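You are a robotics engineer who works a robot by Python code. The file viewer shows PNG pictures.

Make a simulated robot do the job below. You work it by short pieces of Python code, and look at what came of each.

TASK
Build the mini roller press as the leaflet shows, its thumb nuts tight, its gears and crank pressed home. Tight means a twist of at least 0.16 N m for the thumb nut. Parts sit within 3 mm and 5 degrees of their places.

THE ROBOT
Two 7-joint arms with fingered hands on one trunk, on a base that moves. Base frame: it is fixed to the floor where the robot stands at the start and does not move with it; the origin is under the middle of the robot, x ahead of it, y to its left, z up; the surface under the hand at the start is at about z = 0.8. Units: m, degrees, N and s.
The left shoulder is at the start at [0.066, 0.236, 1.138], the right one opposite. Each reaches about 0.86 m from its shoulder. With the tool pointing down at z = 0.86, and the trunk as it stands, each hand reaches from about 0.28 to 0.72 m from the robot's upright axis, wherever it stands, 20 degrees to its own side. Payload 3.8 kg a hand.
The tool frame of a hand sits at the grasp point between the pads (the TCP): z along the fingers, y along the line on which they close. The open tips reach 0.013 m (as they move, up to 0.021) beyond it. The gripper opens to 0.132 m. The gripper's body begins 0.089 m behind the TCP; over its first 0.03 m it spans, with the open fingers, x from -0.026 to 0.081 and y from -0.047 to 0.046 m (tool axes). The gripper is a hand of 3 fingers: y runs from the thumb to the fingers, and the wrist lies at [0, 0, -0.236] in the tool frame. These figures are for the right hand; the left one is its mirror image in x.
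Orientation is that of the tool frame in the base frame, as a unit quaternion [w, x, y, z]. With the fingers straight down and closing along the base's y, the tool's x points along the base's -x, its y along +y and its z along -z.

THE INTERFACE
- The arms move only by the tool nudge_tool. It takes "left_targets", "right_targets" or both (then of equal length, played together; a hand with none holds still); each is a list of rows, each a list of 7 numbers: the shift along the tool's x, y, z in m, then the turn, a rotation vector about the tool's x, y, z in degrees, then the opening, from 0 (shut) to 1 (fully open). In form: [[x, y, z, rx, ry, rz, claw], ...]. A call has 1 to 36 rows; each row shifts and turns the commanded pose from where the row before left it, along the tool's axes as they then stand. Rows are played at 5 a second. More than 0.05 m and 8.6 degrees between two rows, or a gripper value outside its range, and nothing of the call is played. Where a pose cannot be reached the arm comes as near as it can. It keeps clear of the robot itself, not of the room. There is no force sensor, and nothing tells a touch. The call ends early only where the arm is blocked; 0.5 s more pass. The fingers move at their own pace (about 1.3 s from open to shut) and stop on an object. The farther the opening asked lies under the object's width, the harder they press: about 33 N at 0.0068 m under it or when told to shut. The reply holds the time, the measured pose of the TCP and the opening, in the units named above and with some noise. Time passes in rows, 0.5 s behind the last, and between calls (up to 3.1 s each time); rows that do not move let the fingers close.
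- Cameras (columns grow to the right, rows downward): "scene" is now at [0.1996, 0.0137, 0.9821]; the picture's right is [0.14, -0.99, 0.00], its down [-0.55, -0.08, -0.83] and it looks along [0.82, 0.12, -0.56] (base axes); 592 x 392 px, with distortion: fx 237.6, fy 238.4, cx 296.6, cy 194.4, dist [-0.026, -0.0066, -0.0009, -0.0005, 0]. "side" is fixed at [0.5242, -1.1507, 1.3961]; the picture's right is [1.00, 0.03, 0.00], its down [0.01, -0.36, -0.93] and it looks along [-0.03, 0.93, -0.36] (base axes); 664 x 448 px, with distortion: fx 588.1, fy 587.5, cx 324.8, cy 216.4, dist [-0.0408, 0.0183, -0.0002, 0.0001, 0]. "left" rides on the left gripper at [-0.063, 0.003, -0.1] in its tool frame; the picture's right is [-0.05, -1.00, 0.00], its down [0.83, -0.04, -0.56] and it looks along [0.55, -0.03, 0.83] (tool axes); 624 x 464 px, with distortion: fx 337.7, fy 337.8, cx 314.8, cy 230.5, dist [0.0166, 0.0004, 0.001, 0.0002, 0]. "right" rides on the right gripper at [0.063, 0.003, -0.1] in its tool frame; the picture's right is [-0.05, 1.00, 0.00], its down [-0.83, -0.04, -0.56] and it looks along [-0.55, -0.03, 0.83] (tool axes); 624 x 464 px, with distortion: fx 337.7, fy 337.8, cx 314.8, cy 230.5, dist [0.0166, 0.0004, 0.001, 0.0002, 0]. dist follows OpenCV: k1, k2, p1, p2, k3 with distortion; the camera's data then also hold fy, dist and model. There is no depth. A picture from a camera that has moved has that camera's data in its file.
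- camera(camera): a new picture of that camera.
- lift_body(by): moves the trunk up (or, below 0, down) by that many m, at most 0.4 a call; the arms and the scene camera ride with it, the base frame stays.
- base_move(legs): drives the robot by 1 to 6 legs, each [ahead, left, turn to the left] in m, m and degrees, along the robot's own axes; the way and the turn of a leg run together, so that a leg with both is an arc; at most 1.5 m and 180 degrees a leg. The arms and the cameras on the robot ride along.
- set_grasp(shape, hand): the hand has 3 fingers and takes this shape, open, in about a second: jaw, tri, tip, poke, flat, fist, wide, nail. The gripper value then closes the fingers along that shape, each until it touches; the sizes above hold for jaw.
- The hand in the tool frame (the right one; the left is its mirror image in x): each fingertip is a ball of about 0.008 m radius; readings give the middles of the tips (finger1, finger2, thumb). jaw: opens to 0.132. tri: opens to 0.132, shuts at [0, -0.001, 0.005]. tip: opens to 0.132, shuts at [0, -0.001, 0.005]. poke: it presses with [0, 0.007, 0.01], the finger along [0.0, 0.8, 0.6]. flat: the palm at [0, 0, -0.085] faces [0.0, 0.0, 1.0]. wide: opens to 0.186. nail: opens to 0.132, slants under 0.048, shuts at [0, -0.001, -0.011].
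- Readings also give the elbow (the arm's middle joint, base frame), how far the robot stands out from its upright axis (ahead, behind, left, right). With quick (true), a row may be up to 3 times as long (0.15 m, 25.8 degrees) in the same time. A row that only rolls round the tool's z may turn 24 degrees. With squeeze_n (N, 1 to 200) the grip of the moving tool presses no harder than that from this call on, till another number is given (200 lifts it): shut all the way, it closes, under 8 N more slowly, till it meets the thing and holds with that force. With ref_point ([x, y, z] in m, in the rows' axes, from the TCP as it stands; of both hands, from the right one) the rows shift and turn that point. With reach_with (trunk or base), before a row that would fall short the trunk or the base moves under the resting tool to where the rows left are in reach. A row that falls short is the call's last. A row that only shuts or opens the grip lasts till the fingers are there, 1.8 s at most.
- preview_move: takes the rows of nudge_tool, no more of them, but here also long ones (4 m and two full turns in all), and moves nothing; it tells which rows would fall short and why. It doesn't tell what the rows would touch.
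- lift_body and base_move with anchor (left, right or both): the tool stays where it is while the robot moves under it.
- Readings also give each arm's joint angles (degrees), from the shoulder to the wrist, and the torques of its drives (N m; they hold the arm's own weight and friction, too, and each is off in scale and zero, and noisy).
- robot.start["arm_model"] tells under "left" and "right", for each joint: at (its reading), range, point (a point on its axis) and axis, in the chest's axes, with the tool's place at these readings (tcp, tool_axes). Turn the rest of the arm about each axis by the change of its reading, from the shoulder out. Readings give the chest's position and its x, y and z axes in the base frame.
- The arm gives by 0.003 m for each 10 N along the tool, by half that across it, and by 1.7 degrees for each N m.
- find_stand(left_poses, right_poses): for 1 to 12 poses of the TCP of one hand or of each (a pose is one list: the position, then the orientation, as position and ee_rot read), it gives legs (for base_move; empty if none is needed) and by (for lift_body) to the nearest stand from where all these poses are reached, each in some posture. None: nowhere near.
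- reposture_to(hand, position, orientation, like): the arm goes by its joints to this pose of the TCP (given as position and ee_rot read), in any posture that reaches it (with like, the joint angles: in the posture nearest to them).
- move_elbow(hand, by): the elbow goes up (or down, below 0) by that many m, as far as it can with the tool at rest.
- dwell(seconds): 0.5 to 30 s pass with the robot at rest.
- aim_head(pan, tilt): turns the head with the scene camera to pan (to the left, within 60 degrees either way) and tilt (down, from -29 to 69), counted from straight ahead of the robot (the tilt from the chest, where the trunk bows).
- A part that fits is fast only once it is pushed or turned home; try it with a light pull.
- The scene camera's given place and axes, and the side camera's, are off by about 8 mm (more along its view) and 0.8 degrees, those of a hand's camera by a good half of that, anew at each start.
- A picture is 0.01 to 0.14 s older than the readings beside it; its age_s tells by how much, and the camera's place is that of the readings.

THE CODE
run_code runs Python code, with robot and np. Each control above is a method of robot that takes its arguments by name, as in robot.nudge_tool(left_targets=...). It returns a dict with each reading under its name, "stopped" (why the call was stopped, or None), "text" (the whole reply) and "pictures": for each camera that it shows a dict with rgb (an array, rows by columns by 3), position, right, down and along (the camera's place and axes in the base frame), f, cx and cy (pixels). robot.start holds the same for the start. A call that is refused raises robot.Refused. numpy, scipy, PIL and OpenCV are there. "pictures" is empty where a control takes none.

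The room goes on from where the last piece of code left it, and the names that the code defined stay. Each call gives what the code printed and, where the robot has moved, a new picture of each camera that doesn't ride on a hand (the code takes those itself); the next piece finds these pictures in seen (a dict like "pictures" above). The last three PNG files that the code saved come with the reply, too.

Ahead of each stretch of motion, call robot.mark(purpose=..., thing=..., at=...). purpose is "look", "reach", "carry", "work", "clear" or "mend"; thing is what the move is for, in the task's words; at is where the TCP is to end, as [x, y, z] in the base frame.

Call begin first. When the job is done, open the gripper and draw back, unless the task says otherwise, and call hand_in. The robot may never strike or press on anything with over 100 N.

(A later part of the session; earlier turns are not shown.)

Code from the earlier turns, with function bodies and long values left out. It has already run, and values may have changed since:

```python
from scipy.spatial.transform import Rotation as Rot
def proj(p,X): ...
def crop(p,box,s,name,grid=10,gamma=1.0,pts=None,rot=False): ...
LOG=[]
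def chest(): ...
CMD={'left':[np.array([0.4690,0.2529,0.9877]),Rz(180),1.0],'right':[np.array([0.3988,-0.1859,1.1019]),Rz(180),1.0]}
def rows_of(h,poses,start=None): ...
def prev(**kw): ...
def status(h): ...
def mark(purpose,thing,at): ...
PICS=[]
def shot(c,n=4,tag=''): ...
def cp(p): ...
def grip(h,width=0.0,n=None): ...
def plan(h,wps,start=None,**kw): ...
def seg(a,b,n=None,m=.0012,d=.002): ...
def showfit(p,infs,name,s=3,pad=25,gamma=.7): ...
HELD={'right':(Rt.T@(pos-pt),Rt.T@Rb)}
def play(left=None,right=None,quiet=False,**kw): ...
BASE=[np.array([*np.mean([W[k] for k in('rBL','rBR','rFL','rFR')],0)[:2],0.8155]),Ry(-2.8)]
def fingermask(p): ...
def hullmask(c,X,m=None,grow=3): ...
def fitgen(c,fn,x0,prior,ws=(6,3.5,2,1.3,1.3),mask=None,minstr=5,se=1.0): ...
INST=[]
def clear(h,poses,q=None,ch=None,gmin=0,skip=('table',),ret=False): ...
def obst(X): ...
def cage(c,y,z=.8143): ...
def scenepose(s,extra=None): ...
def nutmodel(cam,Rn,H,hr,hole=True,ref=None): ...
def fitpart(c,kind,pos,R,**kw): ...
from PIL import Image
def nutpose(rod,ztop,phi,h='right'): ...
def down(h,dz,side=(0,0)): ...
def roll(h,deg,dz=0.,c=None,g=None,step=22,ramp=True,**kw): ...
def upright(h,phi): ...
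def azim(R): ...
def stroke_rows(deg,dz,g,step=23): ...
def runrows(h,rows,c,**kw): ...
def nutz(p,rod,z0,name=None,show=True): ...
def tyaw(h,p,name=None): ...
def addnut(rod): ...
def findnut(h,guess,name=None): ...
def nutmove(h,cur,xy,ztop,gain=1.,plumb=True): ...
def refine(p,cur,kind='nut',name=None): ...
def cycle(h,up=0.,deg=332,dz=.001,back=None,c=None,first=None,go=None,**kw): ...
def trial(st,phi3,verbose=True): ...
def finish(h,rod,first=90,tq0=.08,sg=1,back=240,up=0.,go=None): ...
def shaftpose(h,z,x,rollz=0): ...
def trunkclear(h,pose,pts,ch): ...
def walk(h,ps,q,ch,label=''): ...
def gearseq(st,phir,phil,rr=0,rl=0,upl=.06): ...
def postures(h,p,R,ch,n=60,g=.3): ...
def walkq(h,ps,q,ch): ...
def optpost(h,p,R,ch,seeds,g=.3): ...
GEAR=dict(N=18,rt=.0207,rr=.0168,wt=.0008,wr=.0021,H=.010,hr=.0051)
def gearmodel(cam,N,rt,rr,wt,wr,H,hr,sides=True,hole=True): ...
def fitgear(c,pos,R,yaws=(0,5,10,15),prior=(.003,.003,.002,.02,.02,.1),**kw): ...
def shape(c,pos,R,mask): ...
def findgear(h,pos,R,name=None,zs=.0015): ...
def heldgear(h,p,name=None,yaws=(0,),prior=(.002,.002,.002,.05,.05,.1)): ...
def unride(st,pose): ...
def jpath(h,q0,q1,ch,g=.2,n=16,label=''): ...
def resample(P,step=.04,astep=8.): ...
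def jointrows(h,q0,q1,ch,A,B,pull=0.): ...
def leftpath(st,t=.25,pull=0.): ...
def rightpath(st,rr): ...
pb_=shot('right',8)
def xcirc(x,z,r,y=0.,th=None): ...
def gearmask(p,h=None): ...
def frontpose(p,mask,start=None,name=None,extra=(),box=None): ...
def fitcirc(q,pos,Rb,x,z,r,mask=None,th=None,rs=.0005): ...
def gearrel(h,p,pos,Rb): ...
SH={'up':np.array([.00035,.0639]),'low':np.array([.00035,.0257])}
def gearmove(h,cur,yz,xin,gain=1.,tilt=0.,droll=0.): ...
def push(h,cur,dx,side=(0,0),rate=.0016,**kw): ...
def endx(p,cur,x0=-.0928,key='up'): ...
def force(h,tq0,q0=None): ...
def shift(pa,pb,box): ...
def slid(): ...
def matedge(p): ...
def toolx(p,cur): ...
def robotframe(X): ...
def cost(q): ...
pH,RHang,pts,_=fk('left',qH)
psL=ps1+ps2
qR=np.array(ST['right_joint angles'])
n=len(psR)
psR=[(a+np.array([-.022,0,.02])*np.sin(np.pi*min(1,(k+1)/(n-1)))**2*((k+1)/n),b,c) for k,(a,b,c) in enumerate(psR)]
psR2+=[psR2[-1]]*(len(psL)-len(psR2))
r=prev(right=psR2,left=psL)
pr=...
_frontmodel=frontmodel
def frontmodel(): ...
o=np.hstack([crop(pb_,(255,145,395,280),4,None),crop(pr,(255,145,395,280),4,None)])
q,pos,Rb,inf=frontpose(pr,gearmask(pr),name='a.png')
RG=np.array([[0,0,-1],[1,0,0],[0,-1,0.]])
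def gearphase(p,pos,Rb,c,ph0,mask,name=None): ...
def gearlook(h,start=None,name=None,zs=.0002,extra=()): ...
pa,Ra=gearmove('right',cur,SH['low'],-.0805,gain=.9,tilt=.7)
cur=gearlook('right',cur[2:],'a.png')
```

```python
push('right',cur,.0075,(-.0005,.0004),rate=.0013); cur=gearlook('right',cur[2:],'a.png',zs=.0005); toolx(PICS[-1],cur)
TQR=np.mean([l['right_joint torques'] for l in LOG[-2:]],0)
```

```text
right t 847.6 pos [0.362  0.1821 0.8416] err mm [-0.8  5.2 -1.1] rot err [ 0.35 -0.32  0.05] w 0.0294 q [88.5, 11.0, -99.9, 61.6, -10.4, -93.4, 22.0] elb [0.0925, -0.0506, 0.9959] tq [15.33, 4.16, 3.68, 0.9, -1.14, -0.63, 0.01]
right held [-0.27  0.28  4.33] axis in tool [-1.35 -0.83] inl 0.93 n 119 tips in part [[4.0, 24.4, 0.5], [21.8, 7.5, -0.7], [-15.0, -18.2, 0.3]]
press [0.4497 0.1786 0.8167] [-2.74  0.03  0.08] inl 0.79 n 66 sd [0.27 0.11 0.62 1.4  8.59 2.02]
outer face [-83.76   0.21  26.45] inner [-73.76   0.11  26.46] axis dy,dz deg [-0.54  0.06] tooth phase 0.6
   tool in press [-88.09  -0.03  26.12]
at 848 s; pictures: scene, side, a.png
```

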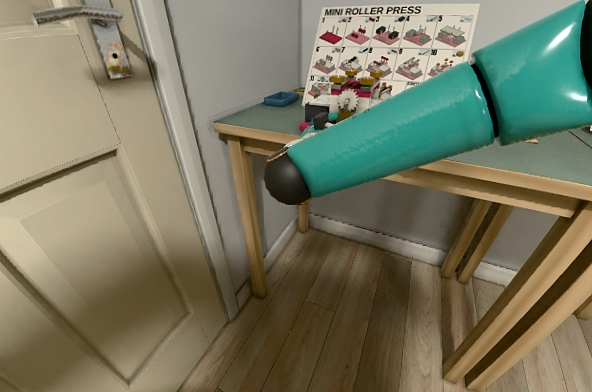

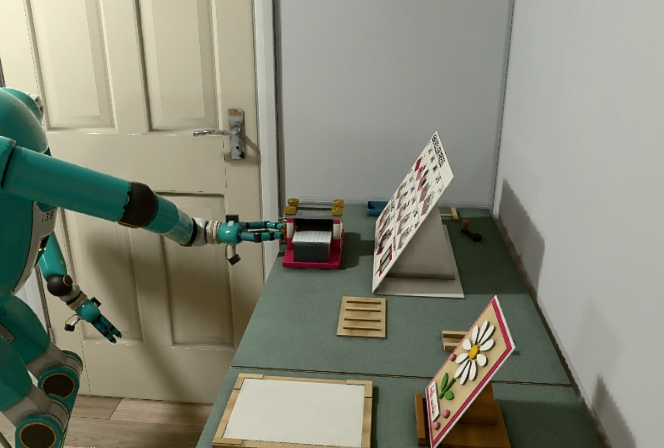

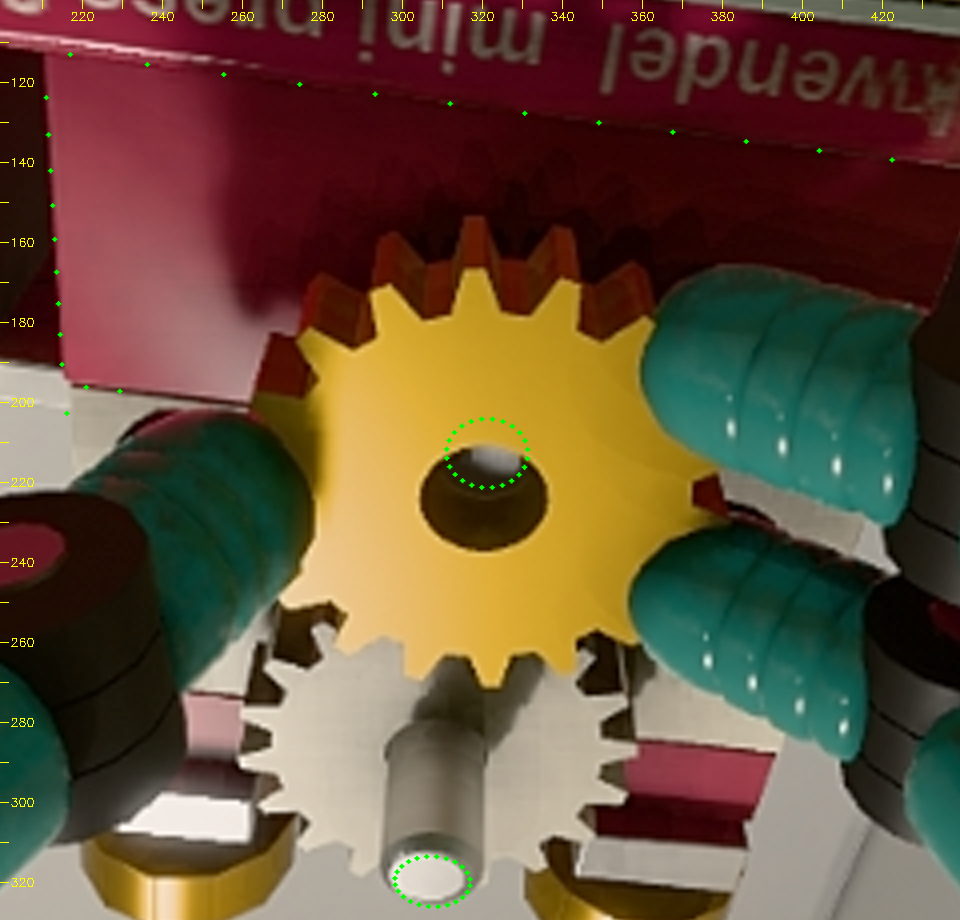

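```python
mark('work','brass gear',shaftpose('right',.0257,-.08)[0])
push('right',cur,.010,(0,-.0003),rate=.002); force('right',TQR); cur=gearlook('right',cur[2:],'b.png',zs=.001); toolx(PICS[-1],cur)
if cur[0][0]>-.0782:
    push('right',cur,.005,rate=.001,squeeze_n=25); force('right',TQR); cur=gearlook('right',cur[2:],'a.png',zs=.001); toolx(PICS[-1],cur); endx(PICS[-1],cur,-.0775); slid()
```

```text
right t 849.1 pos [0.3705 0.1836 0.8415] err mm [-2.3  7.2 -0.9] rot err [ 0.35 -0.32  0.05] w 0.0299 q [88.4, 10.7, -99.6, 59.3, -10.6, -91.4, 22.2] elb [0.0892, -0.0485, 0.9974] tq [15.14, 4.8, 3.66, -1.49, -1.07, -0.24, 0.11]
   force on press (N) [ 5.9  1.  -0.9]
right held [-0.28 -0.2   3.6 ] axis in tool [-1.26 -1.1 ] inl 0.98 n 120 tips in part [[3.2, 23.0, -1.6], [21.6, 9.0, -1.0], [-14.5, -17.3, 1.1]]
press [0.4496 0.179  0.8158] [-2.78  0.4   0.08] inl 0.83 n 58 sd [0.28 0.14 0.52 1.4  7.05 1.98]
outer face [-75.85   0.31  26.01] inner [-65.85   0.28  26.1 ] axis dy,dz deg [-0.18  0.52] tooth phase 0.7
   tool in press [-79.43   0.52  25.58]
right t 851.4 pos [0.3719 0.182  0.8418] err mm [-5.8  5.8 -0.6] rot err [ 0.35 -0.32  0.05] w 0.0293 q [88.3, 10.6, -99.6, 58.9, -10.7, -90.9, 22.2] elb [0.0892, -0.0485, 0.9974] tq [15.54, 7.72, 4.14, -3.37, -1.02, 0.39, 0.08]
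   force on press (N) [14.6  2.9 -2.4]
right held [-0.37 -0.35  2.7 ] axis in tool [-1.17 -1.2 ] inl 0.96 n 120 tips in part [[2.7, 22.9, -2.2], [21.1, 7.2, -1.9], [-14.5, -17.1, 0.3]]
press [0.45   0.1791 0.8145] [-2.75  0.61  0.1 ] inl 0.86 n 58 sd [0.27 0.14 0.47 1.35 6.23 1.96]
outer face [-75.7    0.35  26.04] inner [-65.7    0.36  26.19] axis dy,dz deg [0.03 0.83] tooth phase 0.7
   tool in press [-78.38   0.69  25.52]
   shaft end x -77.27, sticks out 1.57, inl 0.78
   base slid (mm, x) 0.24 image dy -0.32
at 853 s; pictures: scene, side, b.png, a.png
```

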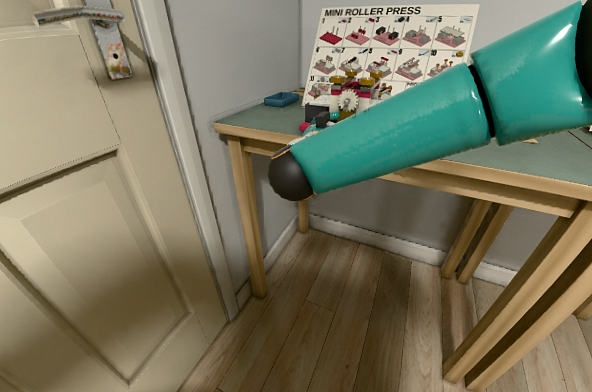

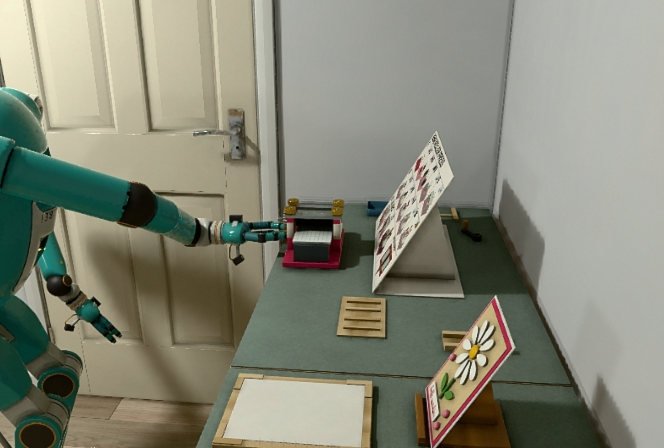

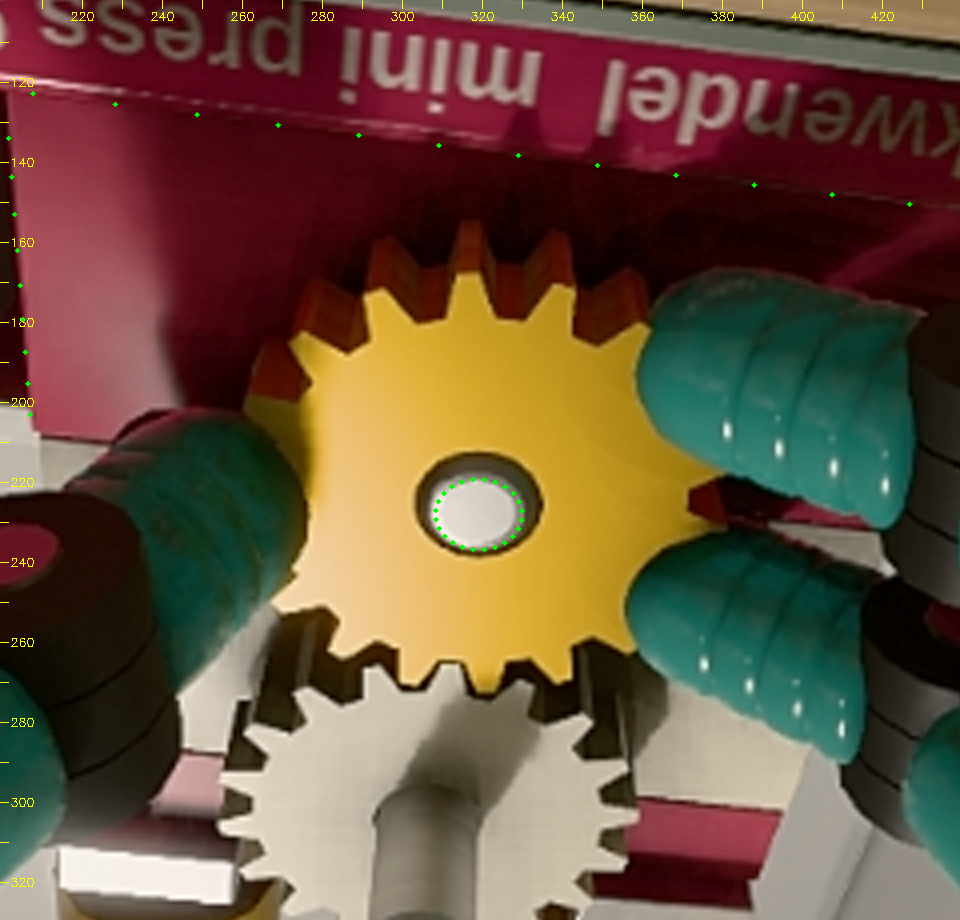

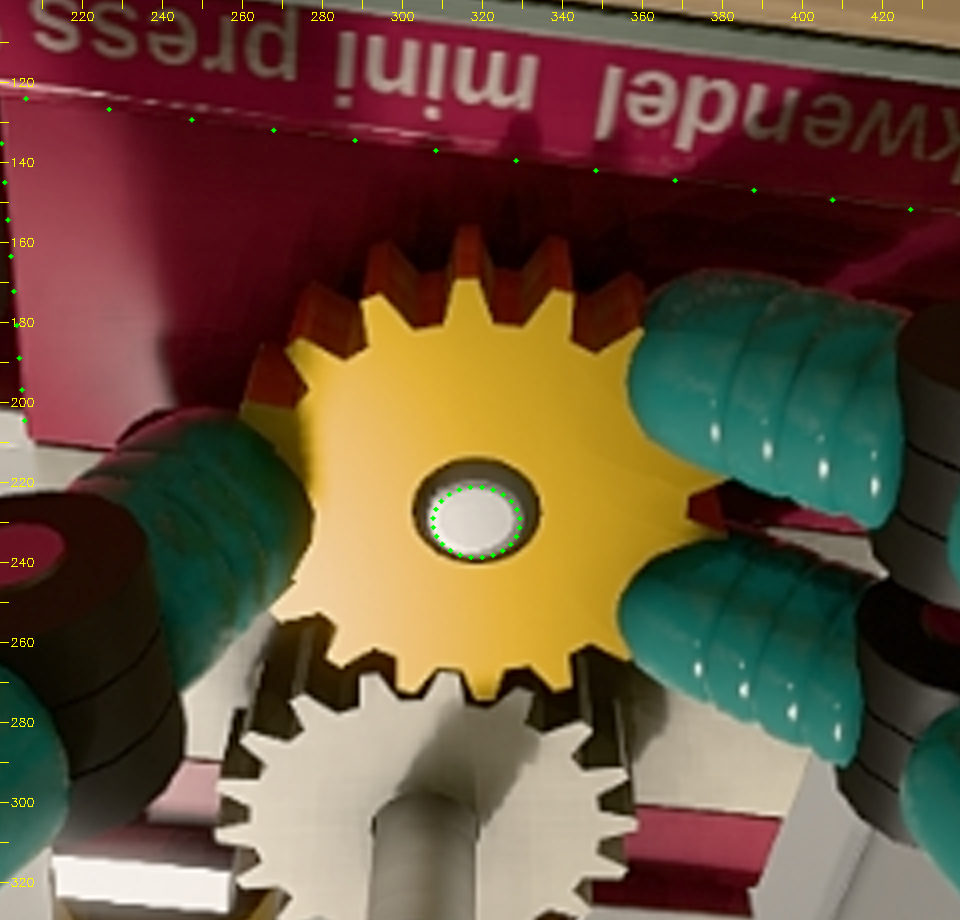

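```python
push('right',cur,.001,rate=.0005); force('right',TQR)
push('right',cur,-.0105,rate=.0025); F=force('right',TQR); cur=gearlook('right',cur[2:],'a.png',zs=.0005); v=toolx(PICS[-1],cur); endx(PICS[-1],cur,-.0785); c=-9.5
for k in range(2):
    lag=v[0]*1000-(-73.1+c); print('lag mm %.1f'%lag)
    if lag>1.9 or cur[0][0]<-.083: break
    d=min(2.5,2.6-lag); push('right',cur,-d/1000,rate=.0013); c-=d; F=force('right',TQR); cur=gearlook('right',cur[2:],'a.png',zs=.0005); v=toolx(PICS[-1],cur); endx(PICS[-1],cur,cur[0][0]-.0015)
print(c,v[0]*1000-(-73.1+c))
```

```text
right t 856.6 pos [0.3722 0.1822 0.8418] err mm [-6.5  6.1 -0.6] rot err [ 0.35 -0.32  0.05] w 0.0291 q [88.3, 10.4, -99.5, 58.6, -10.7, -90.8, 22.2] elb [0.0905, -0.0477, 0.9951] tq [16.39, 8.05, 3.92, -3.78, -1.1, 0.65, 0.12]
   force on press (N) [16.9  4.  -2.6]
right t 857.9 pos [0.3678 0.1818 0.8415] err mm [-0.5  5.2 -0.9] rot err [ 0.35 -0.34 -0.11] w 0.0282 q [89.3, 10.8, -100.9, 60.1, -9.2, -92.3, 22.9] elb [0.093, -0.0515, 0.9997] tq [13.91, 2.55, 3.37, 1.07, -0.93, -0.5, 0.07]
   force on press (N) [-2.1 -0.1 -0.9]
right held [0.39 0.53 3.35] axis in tool [-1.75 -1.4 ] inl 0.86 n 118 tips in part [[3.4, 22.5, -1.3], [22.5, 6.0, -1.0], [-13.8, -17.9, 0.5]]
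press [0.4498 0.178  0.815 ] [-2.89  0.71  0.1 ] inl 0.84 n 58 sd [0.28 0.14 0.47 1.44 6.3  2.1 ]
outer face [-77.33  -0.06  25.34] inner [-67.33  -0.06  25.4 ] axis dy,dz deg [-0.02  0.33] tooth phase 0.9
   tool in press [-80.7   -0.45  25.68]
   shaft end x -78.79, sticks out 1.46, inl 0.72
lag mm 1.9
right t 859.6 pos [0.3691 0.1821 0.8398] err mm [ 1.5  5.4 -2.6] rot err [ 0.43 -0.49 -0.01] w 0.0282 q [89.3, 10.7, -100.9, 60.1, -9.3, -92.4, 22.9] elb [0.093, -0.0515, 0.9997] tq [12.95, 2.02, 2.88, 1.89, -0.68, -0.29, 0.1]
   force on press (N) [-3.5  0.1 -2.3]
right held [0.19 0.53 3.66] axis in tool [-1.75 -1.61] inl 0.91 n 118 tips in part [[3.3, 22.7, -1.1], [22.4, 6.1, -0.8], [-14.0, -17.7, 0.9]]
press [0.4492 0.1786 0.8159] [-2.85  0.73  0.14] inl 0.82 n 60 sd [0.26 0.12 0.47 1.39 6.24 2.04]
outer face [-77.83  -0.18  25.41] inner [-67.83  -0.15  25.47] axis dy,dz deg [0.17 0.39] tooth phase 0.8
   tool in press [-81.5   -0.6   25.53]
   shaft end x -79.34, sticks out 1.51, inl 0.75
lag mm 1.8
right t 861.4 pos [0.3672 0.1814 0.8415] err mm [ 0.4  4.7 -0.9] rot err [ 0.44 -0.41 -0.02] w 0.0284 q [89.3, 10.9, -100.9, 60.6, -9.2, -92.7, 22.8] elb [0.094, -0.0498, 0.9987] tq [13.93, 2.06, 3.25, 2.45, -0.78, -0.43, 0.06]
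   force on press (N) [-4.6  0.  -1.4]
right held [0.11 0.58 3.92] axis in tool [-1.63 -1.76] inl 0.89 n 118 tips in part [[3.1, 22.7, -0.8], [22.3, 6.1, -0.6], [-14.0, -17.7, 1.2]]
press [0.4504 0.1789 0.8145] [-2.83  0.75  0.13] inl 0.82 n 60 sd [0.27 0.12 0.47 1.37 6.32 2.02]
outer face [-78.47  -0.3   25.57] inner [-68.47  -0.24  25.64] axis dy,dz deg [0.37 0.4 ] tooth phase 0.8
   tool in press [-82.4   -0.78  25.62]
   shaft end x -79.84, sticks out 1.36, inl 0.69
-11.00195274686558 1.6984793210858982
at 862 s; pictures: scene, side, a.png
```

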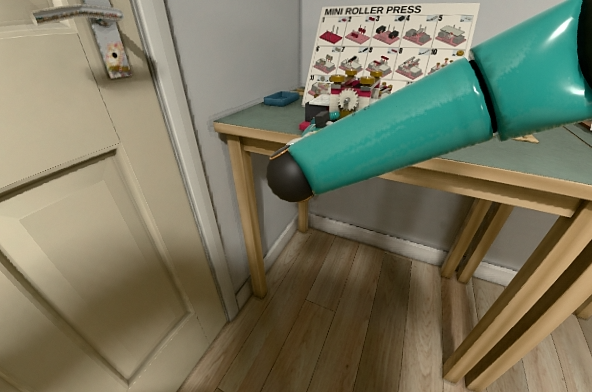

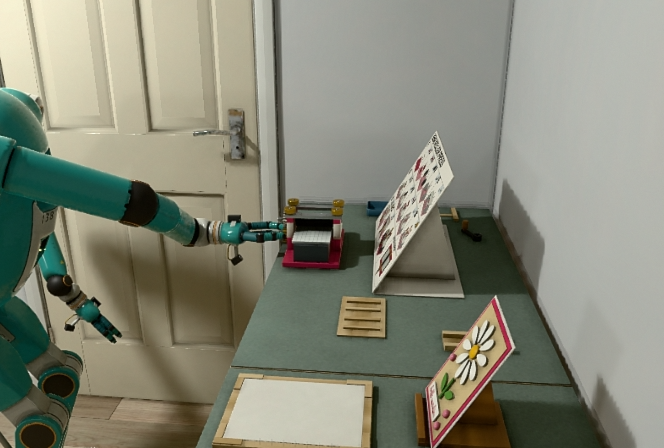

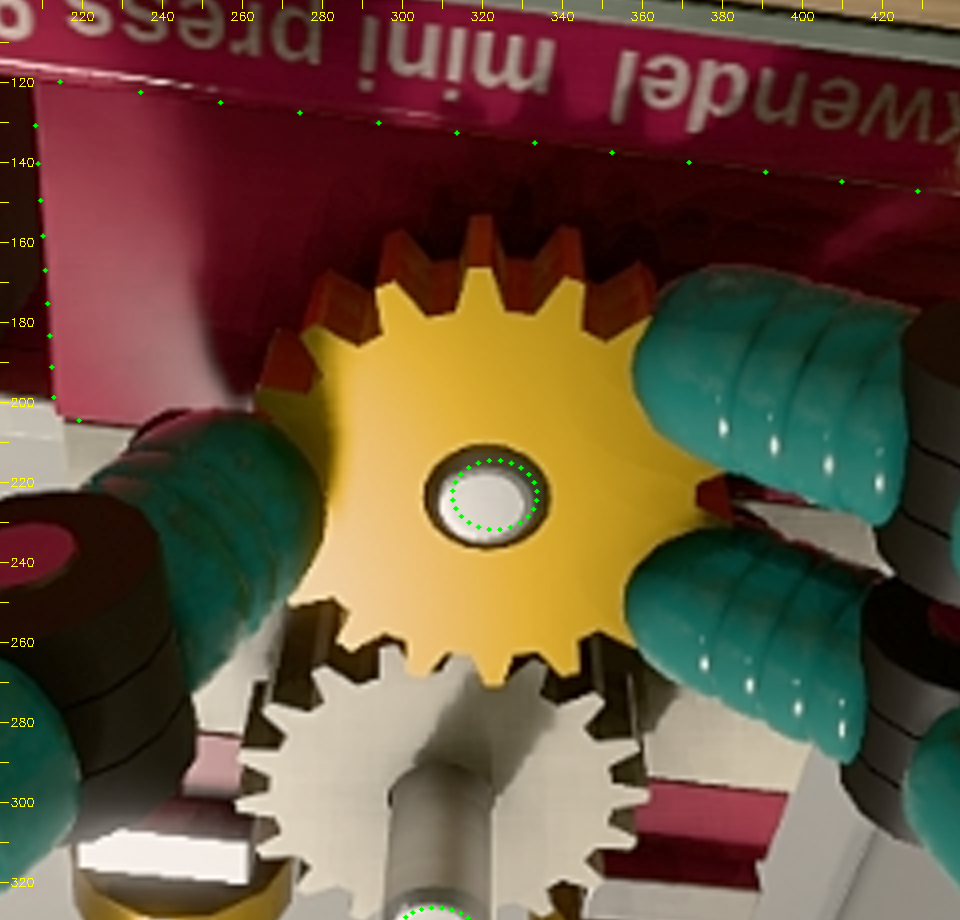

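```python
push('right',cur,-.003,rate=.0015); c-=3; F=force('right',TQR); cur=gearlook('right',cur[2:],'a.png',zs=.0005); v=toolx(PICS[-1],cur); endx(PICS[-1],cur,cur[0][0]-.0015); print(c,v[0]*1000-(-73.1+c))
```

```text
right t 865.6 pos [0.3635 0.1825 0.8403] err mm [-0.3  5.7 -2.1] rot err [ 0.35 -0.34 -0.11] w 0.0245 q [89.2, 10.7, -100.8, 60.9, -9.2, -93.3, 22.7] elb [0.0935, -0.0509, 0.9961] tq [13.93, 5.52, 3.11, -0.65, -0.6, -0.96, 0.05]
   force on press (N) [ 1.7 -2.6 -0.9]
right held [-0.15  0.66  3.81] axis in tool [-1.52 -1.86] inl 0.29 n 101 tips in part [[1.6, 21.3, -1.2], [19.6, 4.7, -0.1], [-10.8, -12.6, 2.3]]
press [0.4502 0.1778 0.815 ] [-2.55  0.59  0.08] inl 0.72 n 68 sd [0.26 0.12 0.47 1.36 6.3  2.09]
outer face [-82.68   1.39  25.87] inner [-72.68   1.41  25.95] axis dy,dz deg [0.09 0.45] tooth phase 1.1
   tool in press [-86.5    0.82  25.68]
   shaft end x -87.00, sticks out 4.32, inl 0.17
-14.00195274686558 0.5989687221797624
at 866 s; pictures: scene, side, a.png
```

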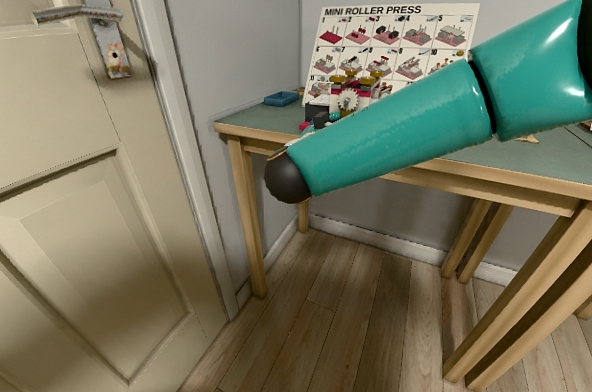

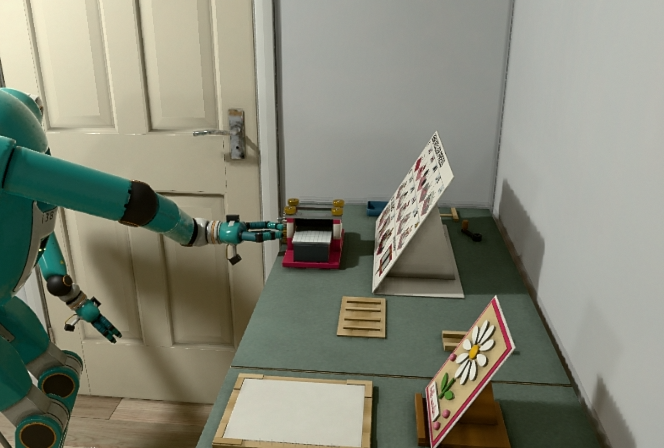

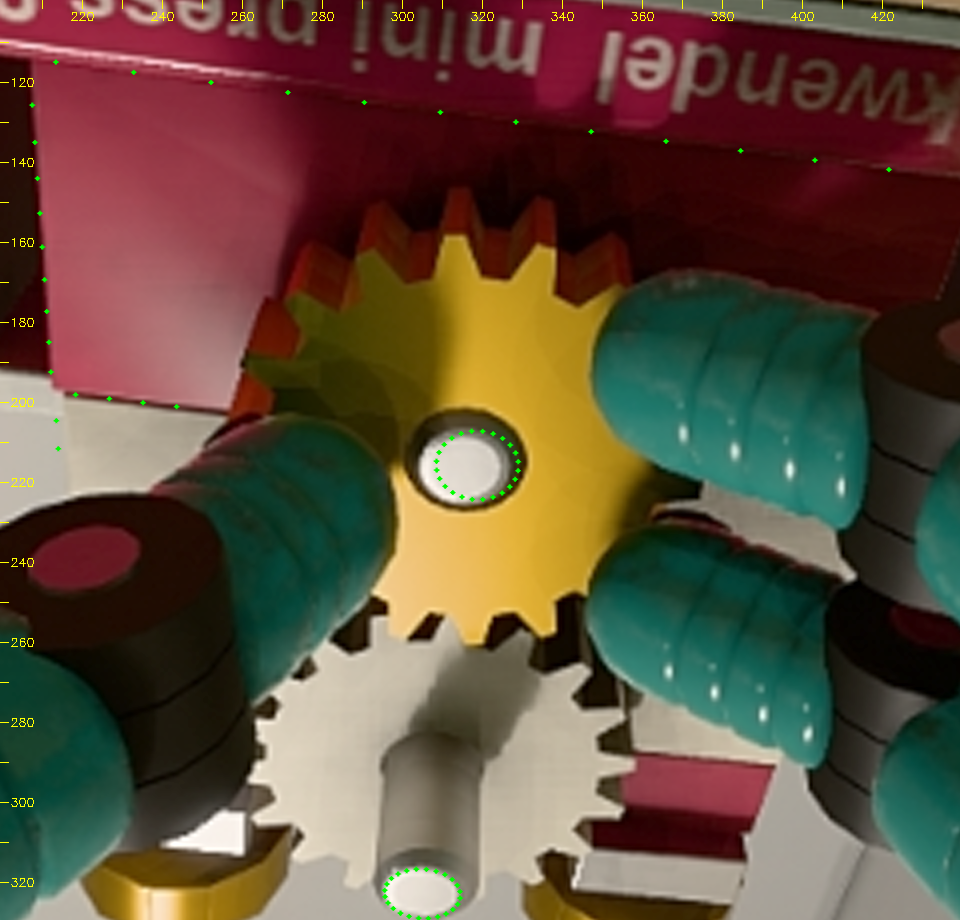

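```python
mark('clear','brass gear',CMD['right'][0]-BASE[1][:,0]*.04)
p0,R0,g=CMD['right']; gO=.05/.132
play(right=[(p0,R0,gO)]+[(p0-BASE[1][:,0]*d,R0,gO) for d in(.006,.018,.03,.036)],squeeze_n=12)
pr=shot('right',6); q,pos,Rb,inf=frontpose(pr,fingermask(pr)|hullmask(cp(pr),BASE[0]+np.array([[x,y,z] for x in(-.078,-.066) for y in(-.022,.022) for z in(.003,.086)])@BASE[1].T),start=cur[2:])
gearphase(pr,pos,Rb,(-.0765,.00035,.0258),0,fingermask(pr)); gearphase(pr,pos,Rb,(-.0768,.00035,.0639),10,fingermask(pr))
fitcirc(q,pos,Rb,-.0775,.0258,.00354,None,np.radians(np.arange(0,360,10.)),.0003); fitcirc(q,pos,Rb,-.0928,.0639,.00354,None,np.radians(np.arange(0,360,10.)),.0003)
crop(pr,(190,80,440,320),4,'a.png',gamma=.85);
```

```text
right t 868.0 pos [0.3269 0.1836 0.8416] err mm [-0.9  5.1 -0.8] rot err [ 0.36 -0.4   0.06] w 0.0505 q [88.4, 11.1, -100.8, 68.2, -10.3, -100.0, 21.8] elb [0.0947, -0.05, 0.9937] tq [14.46, 2.79, 3.78, 0.72, -0.85, -0.43, 0.06]
press [0.4494 0.1787 0.8156] [-2.42  0.19  0.  ] inl 0.59 n 100 sd [0.21 0.11 0.5  1.48 7.4  2.65]
gear at [-76.77  -0.6   25.97] phase 0.7 inl 0.97 n 144
gear at [-76.65   0.58  64.  ] phase 9.7 inl 0.95 n 144
circle x -77.5: y -0.95 z 26.43 r 3.64 inl 0.75 n 36
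circle x -92.8: y 0.22 z 63.68 r 3.44 inl 1.00 n 36
at 868 s; pictures: scene, side, a.png
```

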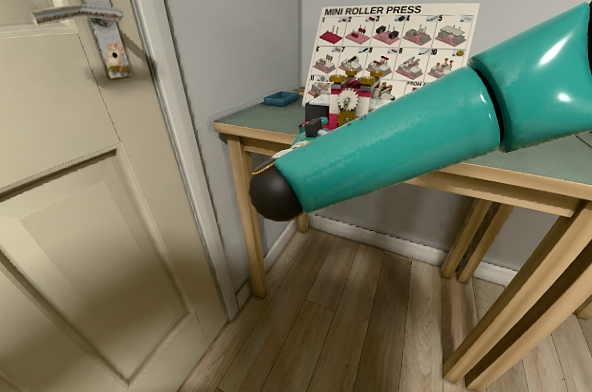

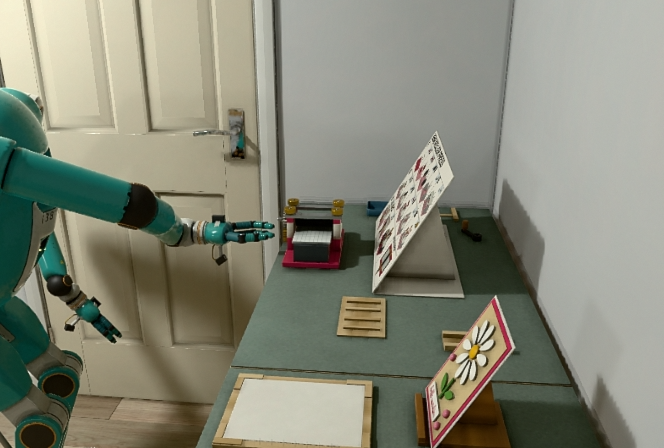

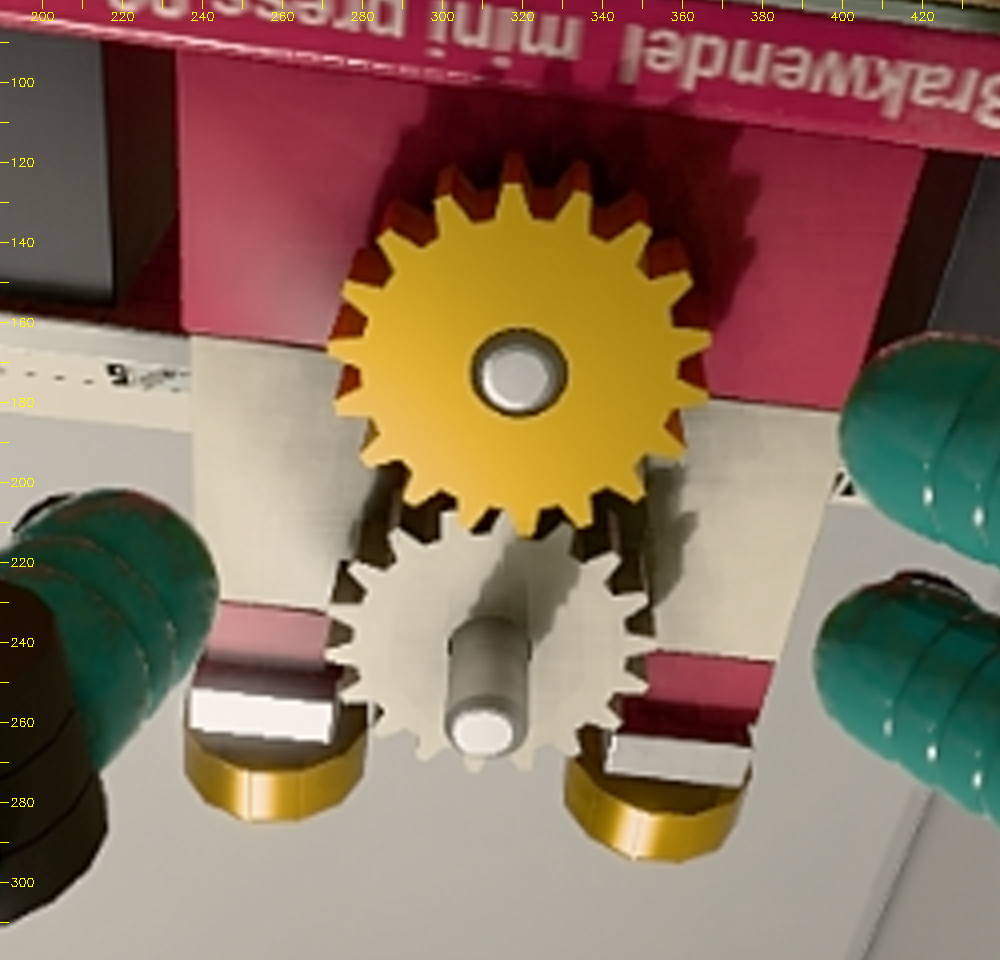

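```python
INST.append((np.array([-.077,-.021,.005]),np.array([-.067,.021,.047])))
cand=[]
for pp in PICS:
    if pp['cam'] in('right','left'):
        c=cp(pp); X=np.array([[.865,.248,.81],[.845,.30,.82]]); v=X-c['position']
        if (v@c['along']).min()>0.02:
            u=proj(c,X)
            if (u>5).all() and (u[:,0]<619).all() and (u[:,1]<459).all() and c['position'][0]>.72: cand.append((np.linalg.norm(v[0]),pp['id'],u.mean(0)))
cand.sort(key=lambda a:a[0]); print([(round(a,3),b) for a,b,c in cand])
ims=[]
for d,i,u in cand[:4]:
    x,y=int(np.clip(u[0],80,544)),int(np.clip(u[1],80,384)); ims.append(crop(PICS[i],(x-80,y-80,x+80,y+80),3.5,None,gamma=.55))
while len(ims)<4: ims.append(ims[-1]*0)
Image.fromarray(np.vstack([np.hstack(ims[:2]),np.hstack(ims[2:])])).save('a.png')
```

```text
[(np.float64(0.385), 160), (np.float64(0.399), 164)]
at 868 s; pictures: a.png
```

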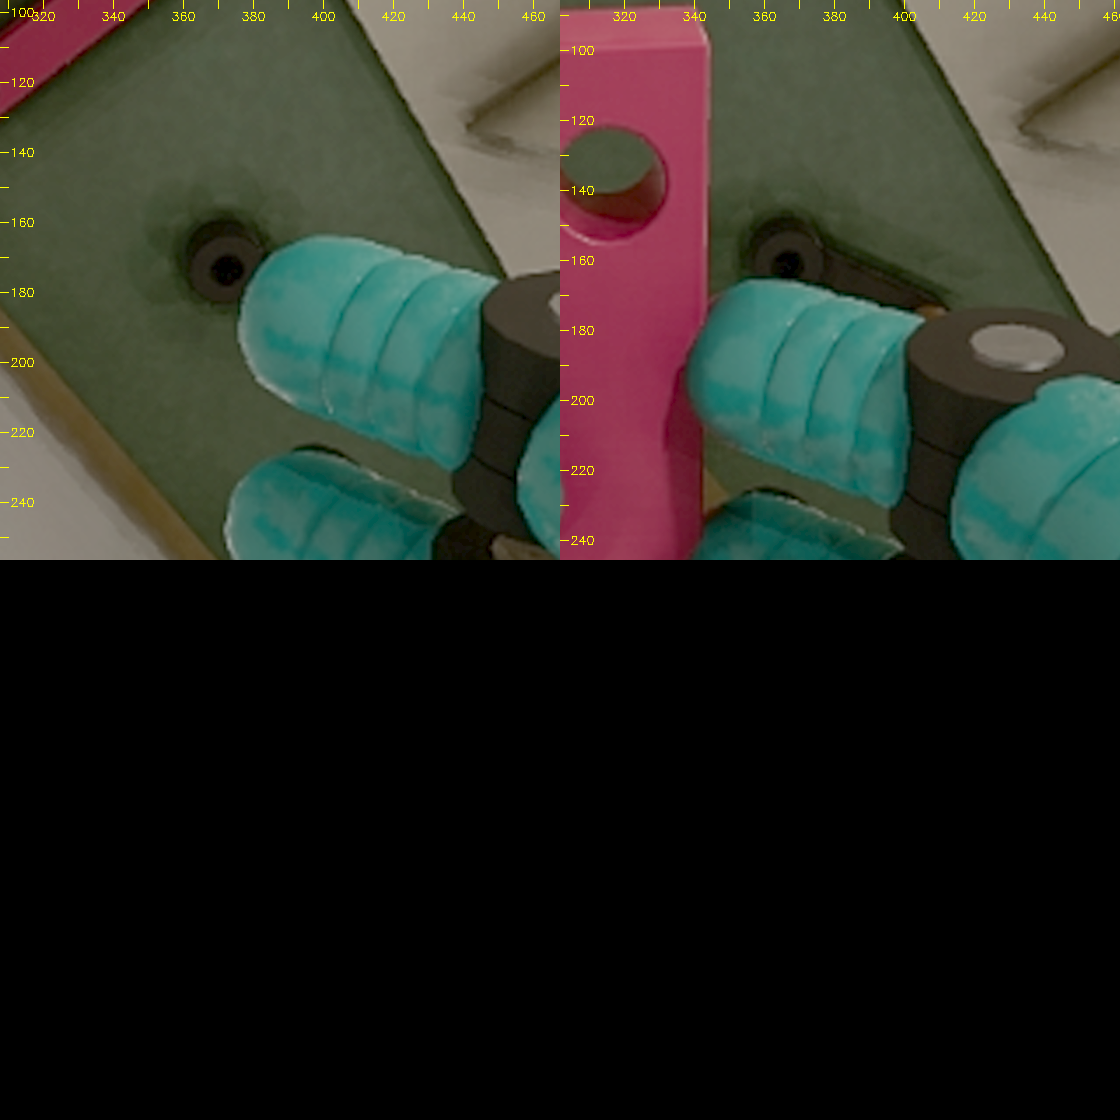

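```python
import inspect
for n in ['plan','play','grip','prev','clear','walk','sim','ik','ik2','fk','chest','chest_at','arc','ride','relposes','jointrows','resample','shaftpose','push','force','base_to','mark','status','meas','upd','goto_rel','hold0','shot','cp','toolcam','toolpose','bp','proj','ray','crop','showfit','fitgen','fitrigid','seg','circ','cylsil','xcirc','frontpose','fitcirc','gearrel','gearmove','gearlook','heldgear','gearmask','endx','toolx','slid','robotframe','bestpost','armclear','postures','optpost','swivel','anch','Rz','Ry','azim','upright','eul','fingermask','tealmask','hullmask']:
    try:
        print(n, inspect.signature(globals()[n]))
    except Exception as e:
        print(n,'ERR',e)
print(status())
print(CMD['right'], CMD['left'])
print(len(PICS), type(PICS))
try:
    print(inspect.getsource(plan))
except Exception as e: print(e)
```

```text
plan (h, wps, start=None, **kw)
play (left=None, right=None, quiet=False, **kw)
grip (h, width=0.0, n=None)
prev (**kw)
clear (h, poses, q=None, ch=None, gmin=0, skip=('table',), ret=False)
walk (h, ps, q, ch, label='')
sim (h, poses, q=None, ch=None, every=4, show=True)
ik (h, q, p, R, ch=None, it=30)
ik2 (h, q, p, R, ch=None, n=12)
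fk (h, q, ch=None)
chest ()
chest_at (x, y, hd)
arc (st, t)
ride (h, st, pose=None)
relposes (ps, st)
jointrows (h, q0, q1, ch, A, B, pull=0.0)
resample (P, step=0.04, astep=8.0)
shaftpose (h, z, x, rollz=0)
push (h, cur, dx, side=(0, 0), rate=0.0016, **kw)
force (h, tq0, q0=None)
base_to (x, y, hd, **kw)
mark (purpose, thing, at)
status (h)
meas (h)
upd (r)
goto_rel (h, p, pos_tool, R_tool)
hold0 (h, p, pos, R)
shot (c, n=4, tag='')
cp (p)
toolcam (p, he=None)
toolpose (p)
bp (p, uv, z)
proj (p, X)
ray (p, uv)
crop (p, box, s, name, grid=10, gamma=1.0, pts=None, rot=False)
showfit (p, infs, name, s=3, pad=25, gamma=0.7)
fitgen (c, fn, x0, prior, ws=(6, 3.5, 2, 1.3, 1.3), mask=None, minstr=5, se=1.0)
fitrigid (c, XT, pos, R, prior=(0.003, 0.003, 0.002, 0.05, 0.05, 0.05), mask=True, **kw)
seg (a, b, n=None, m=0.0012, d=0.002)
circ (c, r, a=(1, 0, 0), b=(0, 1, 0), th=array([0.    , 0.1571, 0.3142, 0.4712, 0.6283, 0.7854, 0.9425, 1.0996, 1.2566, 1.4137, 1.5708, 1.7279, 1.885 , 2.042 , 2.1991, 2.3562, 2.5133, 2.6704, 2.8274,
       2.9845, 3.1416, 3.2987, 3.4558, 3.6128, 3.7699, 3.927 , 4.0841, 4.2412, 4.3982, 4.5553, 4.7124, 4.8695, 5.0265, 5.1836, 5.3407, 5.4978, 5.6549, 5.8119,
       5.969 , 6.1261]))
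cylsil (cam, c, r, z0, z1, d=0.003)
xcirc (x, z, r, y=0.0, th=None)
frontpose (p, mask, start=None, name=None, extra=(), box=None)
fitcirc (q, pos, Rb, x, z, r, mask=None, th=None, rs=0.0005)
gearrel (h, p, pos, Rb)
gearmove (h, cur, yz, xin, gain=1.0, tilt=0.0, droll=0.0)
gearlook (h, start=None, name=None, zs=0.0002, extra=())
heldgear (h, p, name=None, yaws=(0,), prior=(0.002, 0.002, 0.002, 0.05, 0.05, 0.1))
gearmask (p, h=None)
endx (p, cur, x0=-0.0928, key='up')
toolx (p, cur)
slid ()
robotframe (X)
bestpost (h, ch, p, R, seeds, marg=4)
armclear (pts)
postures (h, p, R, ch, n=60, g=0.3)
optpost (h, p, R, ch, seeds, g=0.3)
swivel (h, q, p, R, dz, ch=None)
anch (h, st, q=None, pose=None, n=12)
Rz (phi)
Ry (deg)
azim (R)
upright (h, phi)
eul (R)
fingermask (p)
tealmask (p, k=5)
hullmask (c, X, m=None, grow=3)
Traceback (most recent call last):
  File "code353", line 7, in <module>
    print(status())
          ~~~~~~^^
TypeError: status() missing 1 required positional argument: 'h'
at 868 s; pictures: none, as the robot has not moved
```

```python
print(status('right')); print(status('left'))
print(CMD['right'], CMD['left'])
print(len(PICS), type(PICS))
ps_=shot('side',4); pc_=shot('scene',4)
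print(ps_.keys() if isinstance(ps_,dict) else type(ps_))
crop(ps_,(420,190,520,270),10,'a.png',gamma=0.7)
from PIL import Image
Image.fromarray(np.clip(ps_['rgb'],0,255).astype(np.uint8)).resize((1328,896)).save('b.png')
Image.fromarray(np.clip(pc_['rgb'],0,255).astype(np.uint8)).resize((1184,784)).save('c.png')
```

```text
right t 868.0 pos [0.3269 0.1836 0.8416] err mm [-0.9  5.1 -0.8] rot err [ 0.36 -0.4   0.06] w 0.0505 q [88.4, 11.1, -100.8, 68.2, -10.3, -100.0, 21.8] elb [0.0947, -0.05, 0.9937] tq [14.46, 2.79, 3.78, 0.72, -0.85, -0.43, 0.06]
None
left t 868.0 pos [-0.2041  0.4063  0.3972] err mm [ 3.7  0.  -2.8] rot err [ 0.38 -0.6   0.37] w 0.0322 q [1.3, 38.9, -55.9, 74.9, -51.4, -35.4, 45.9] elb [-0.4171, 0.447, 0.864] tq [-3.31, 7.06, 1.09, 2.34, -0.29, -0.27, -0.22]
None
[array([0.3278, 0.1785, 0.8424]), array([[ 0.0082,  0.0707,  0.9975],
       [-0.1744,  0.9823, -0.0682],
       [-0.9846, -0.1734,  0.0204]]), 0.3787878787878788] [array([-0.2078,  0.4063,  0.4   ]), array([[ 0.6286,  0.615 ,  0.476 ],
       [ 0.5967, -0.774 ,  0.2118],
       [ 0.4987,  0.1509, -0.8535]]), 0.25]
372 <class 'list'>
dict_keys(['position', 'right', 'down', 'along', 'f', 'cx', 'cy', 'fy', 'dist', 'model', 'age_s', 'rgb', 'spread', 'cam', 'tag', 't', 'base', 'id'])
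at 868 s; pictures: a.png, b.png, c.png
```

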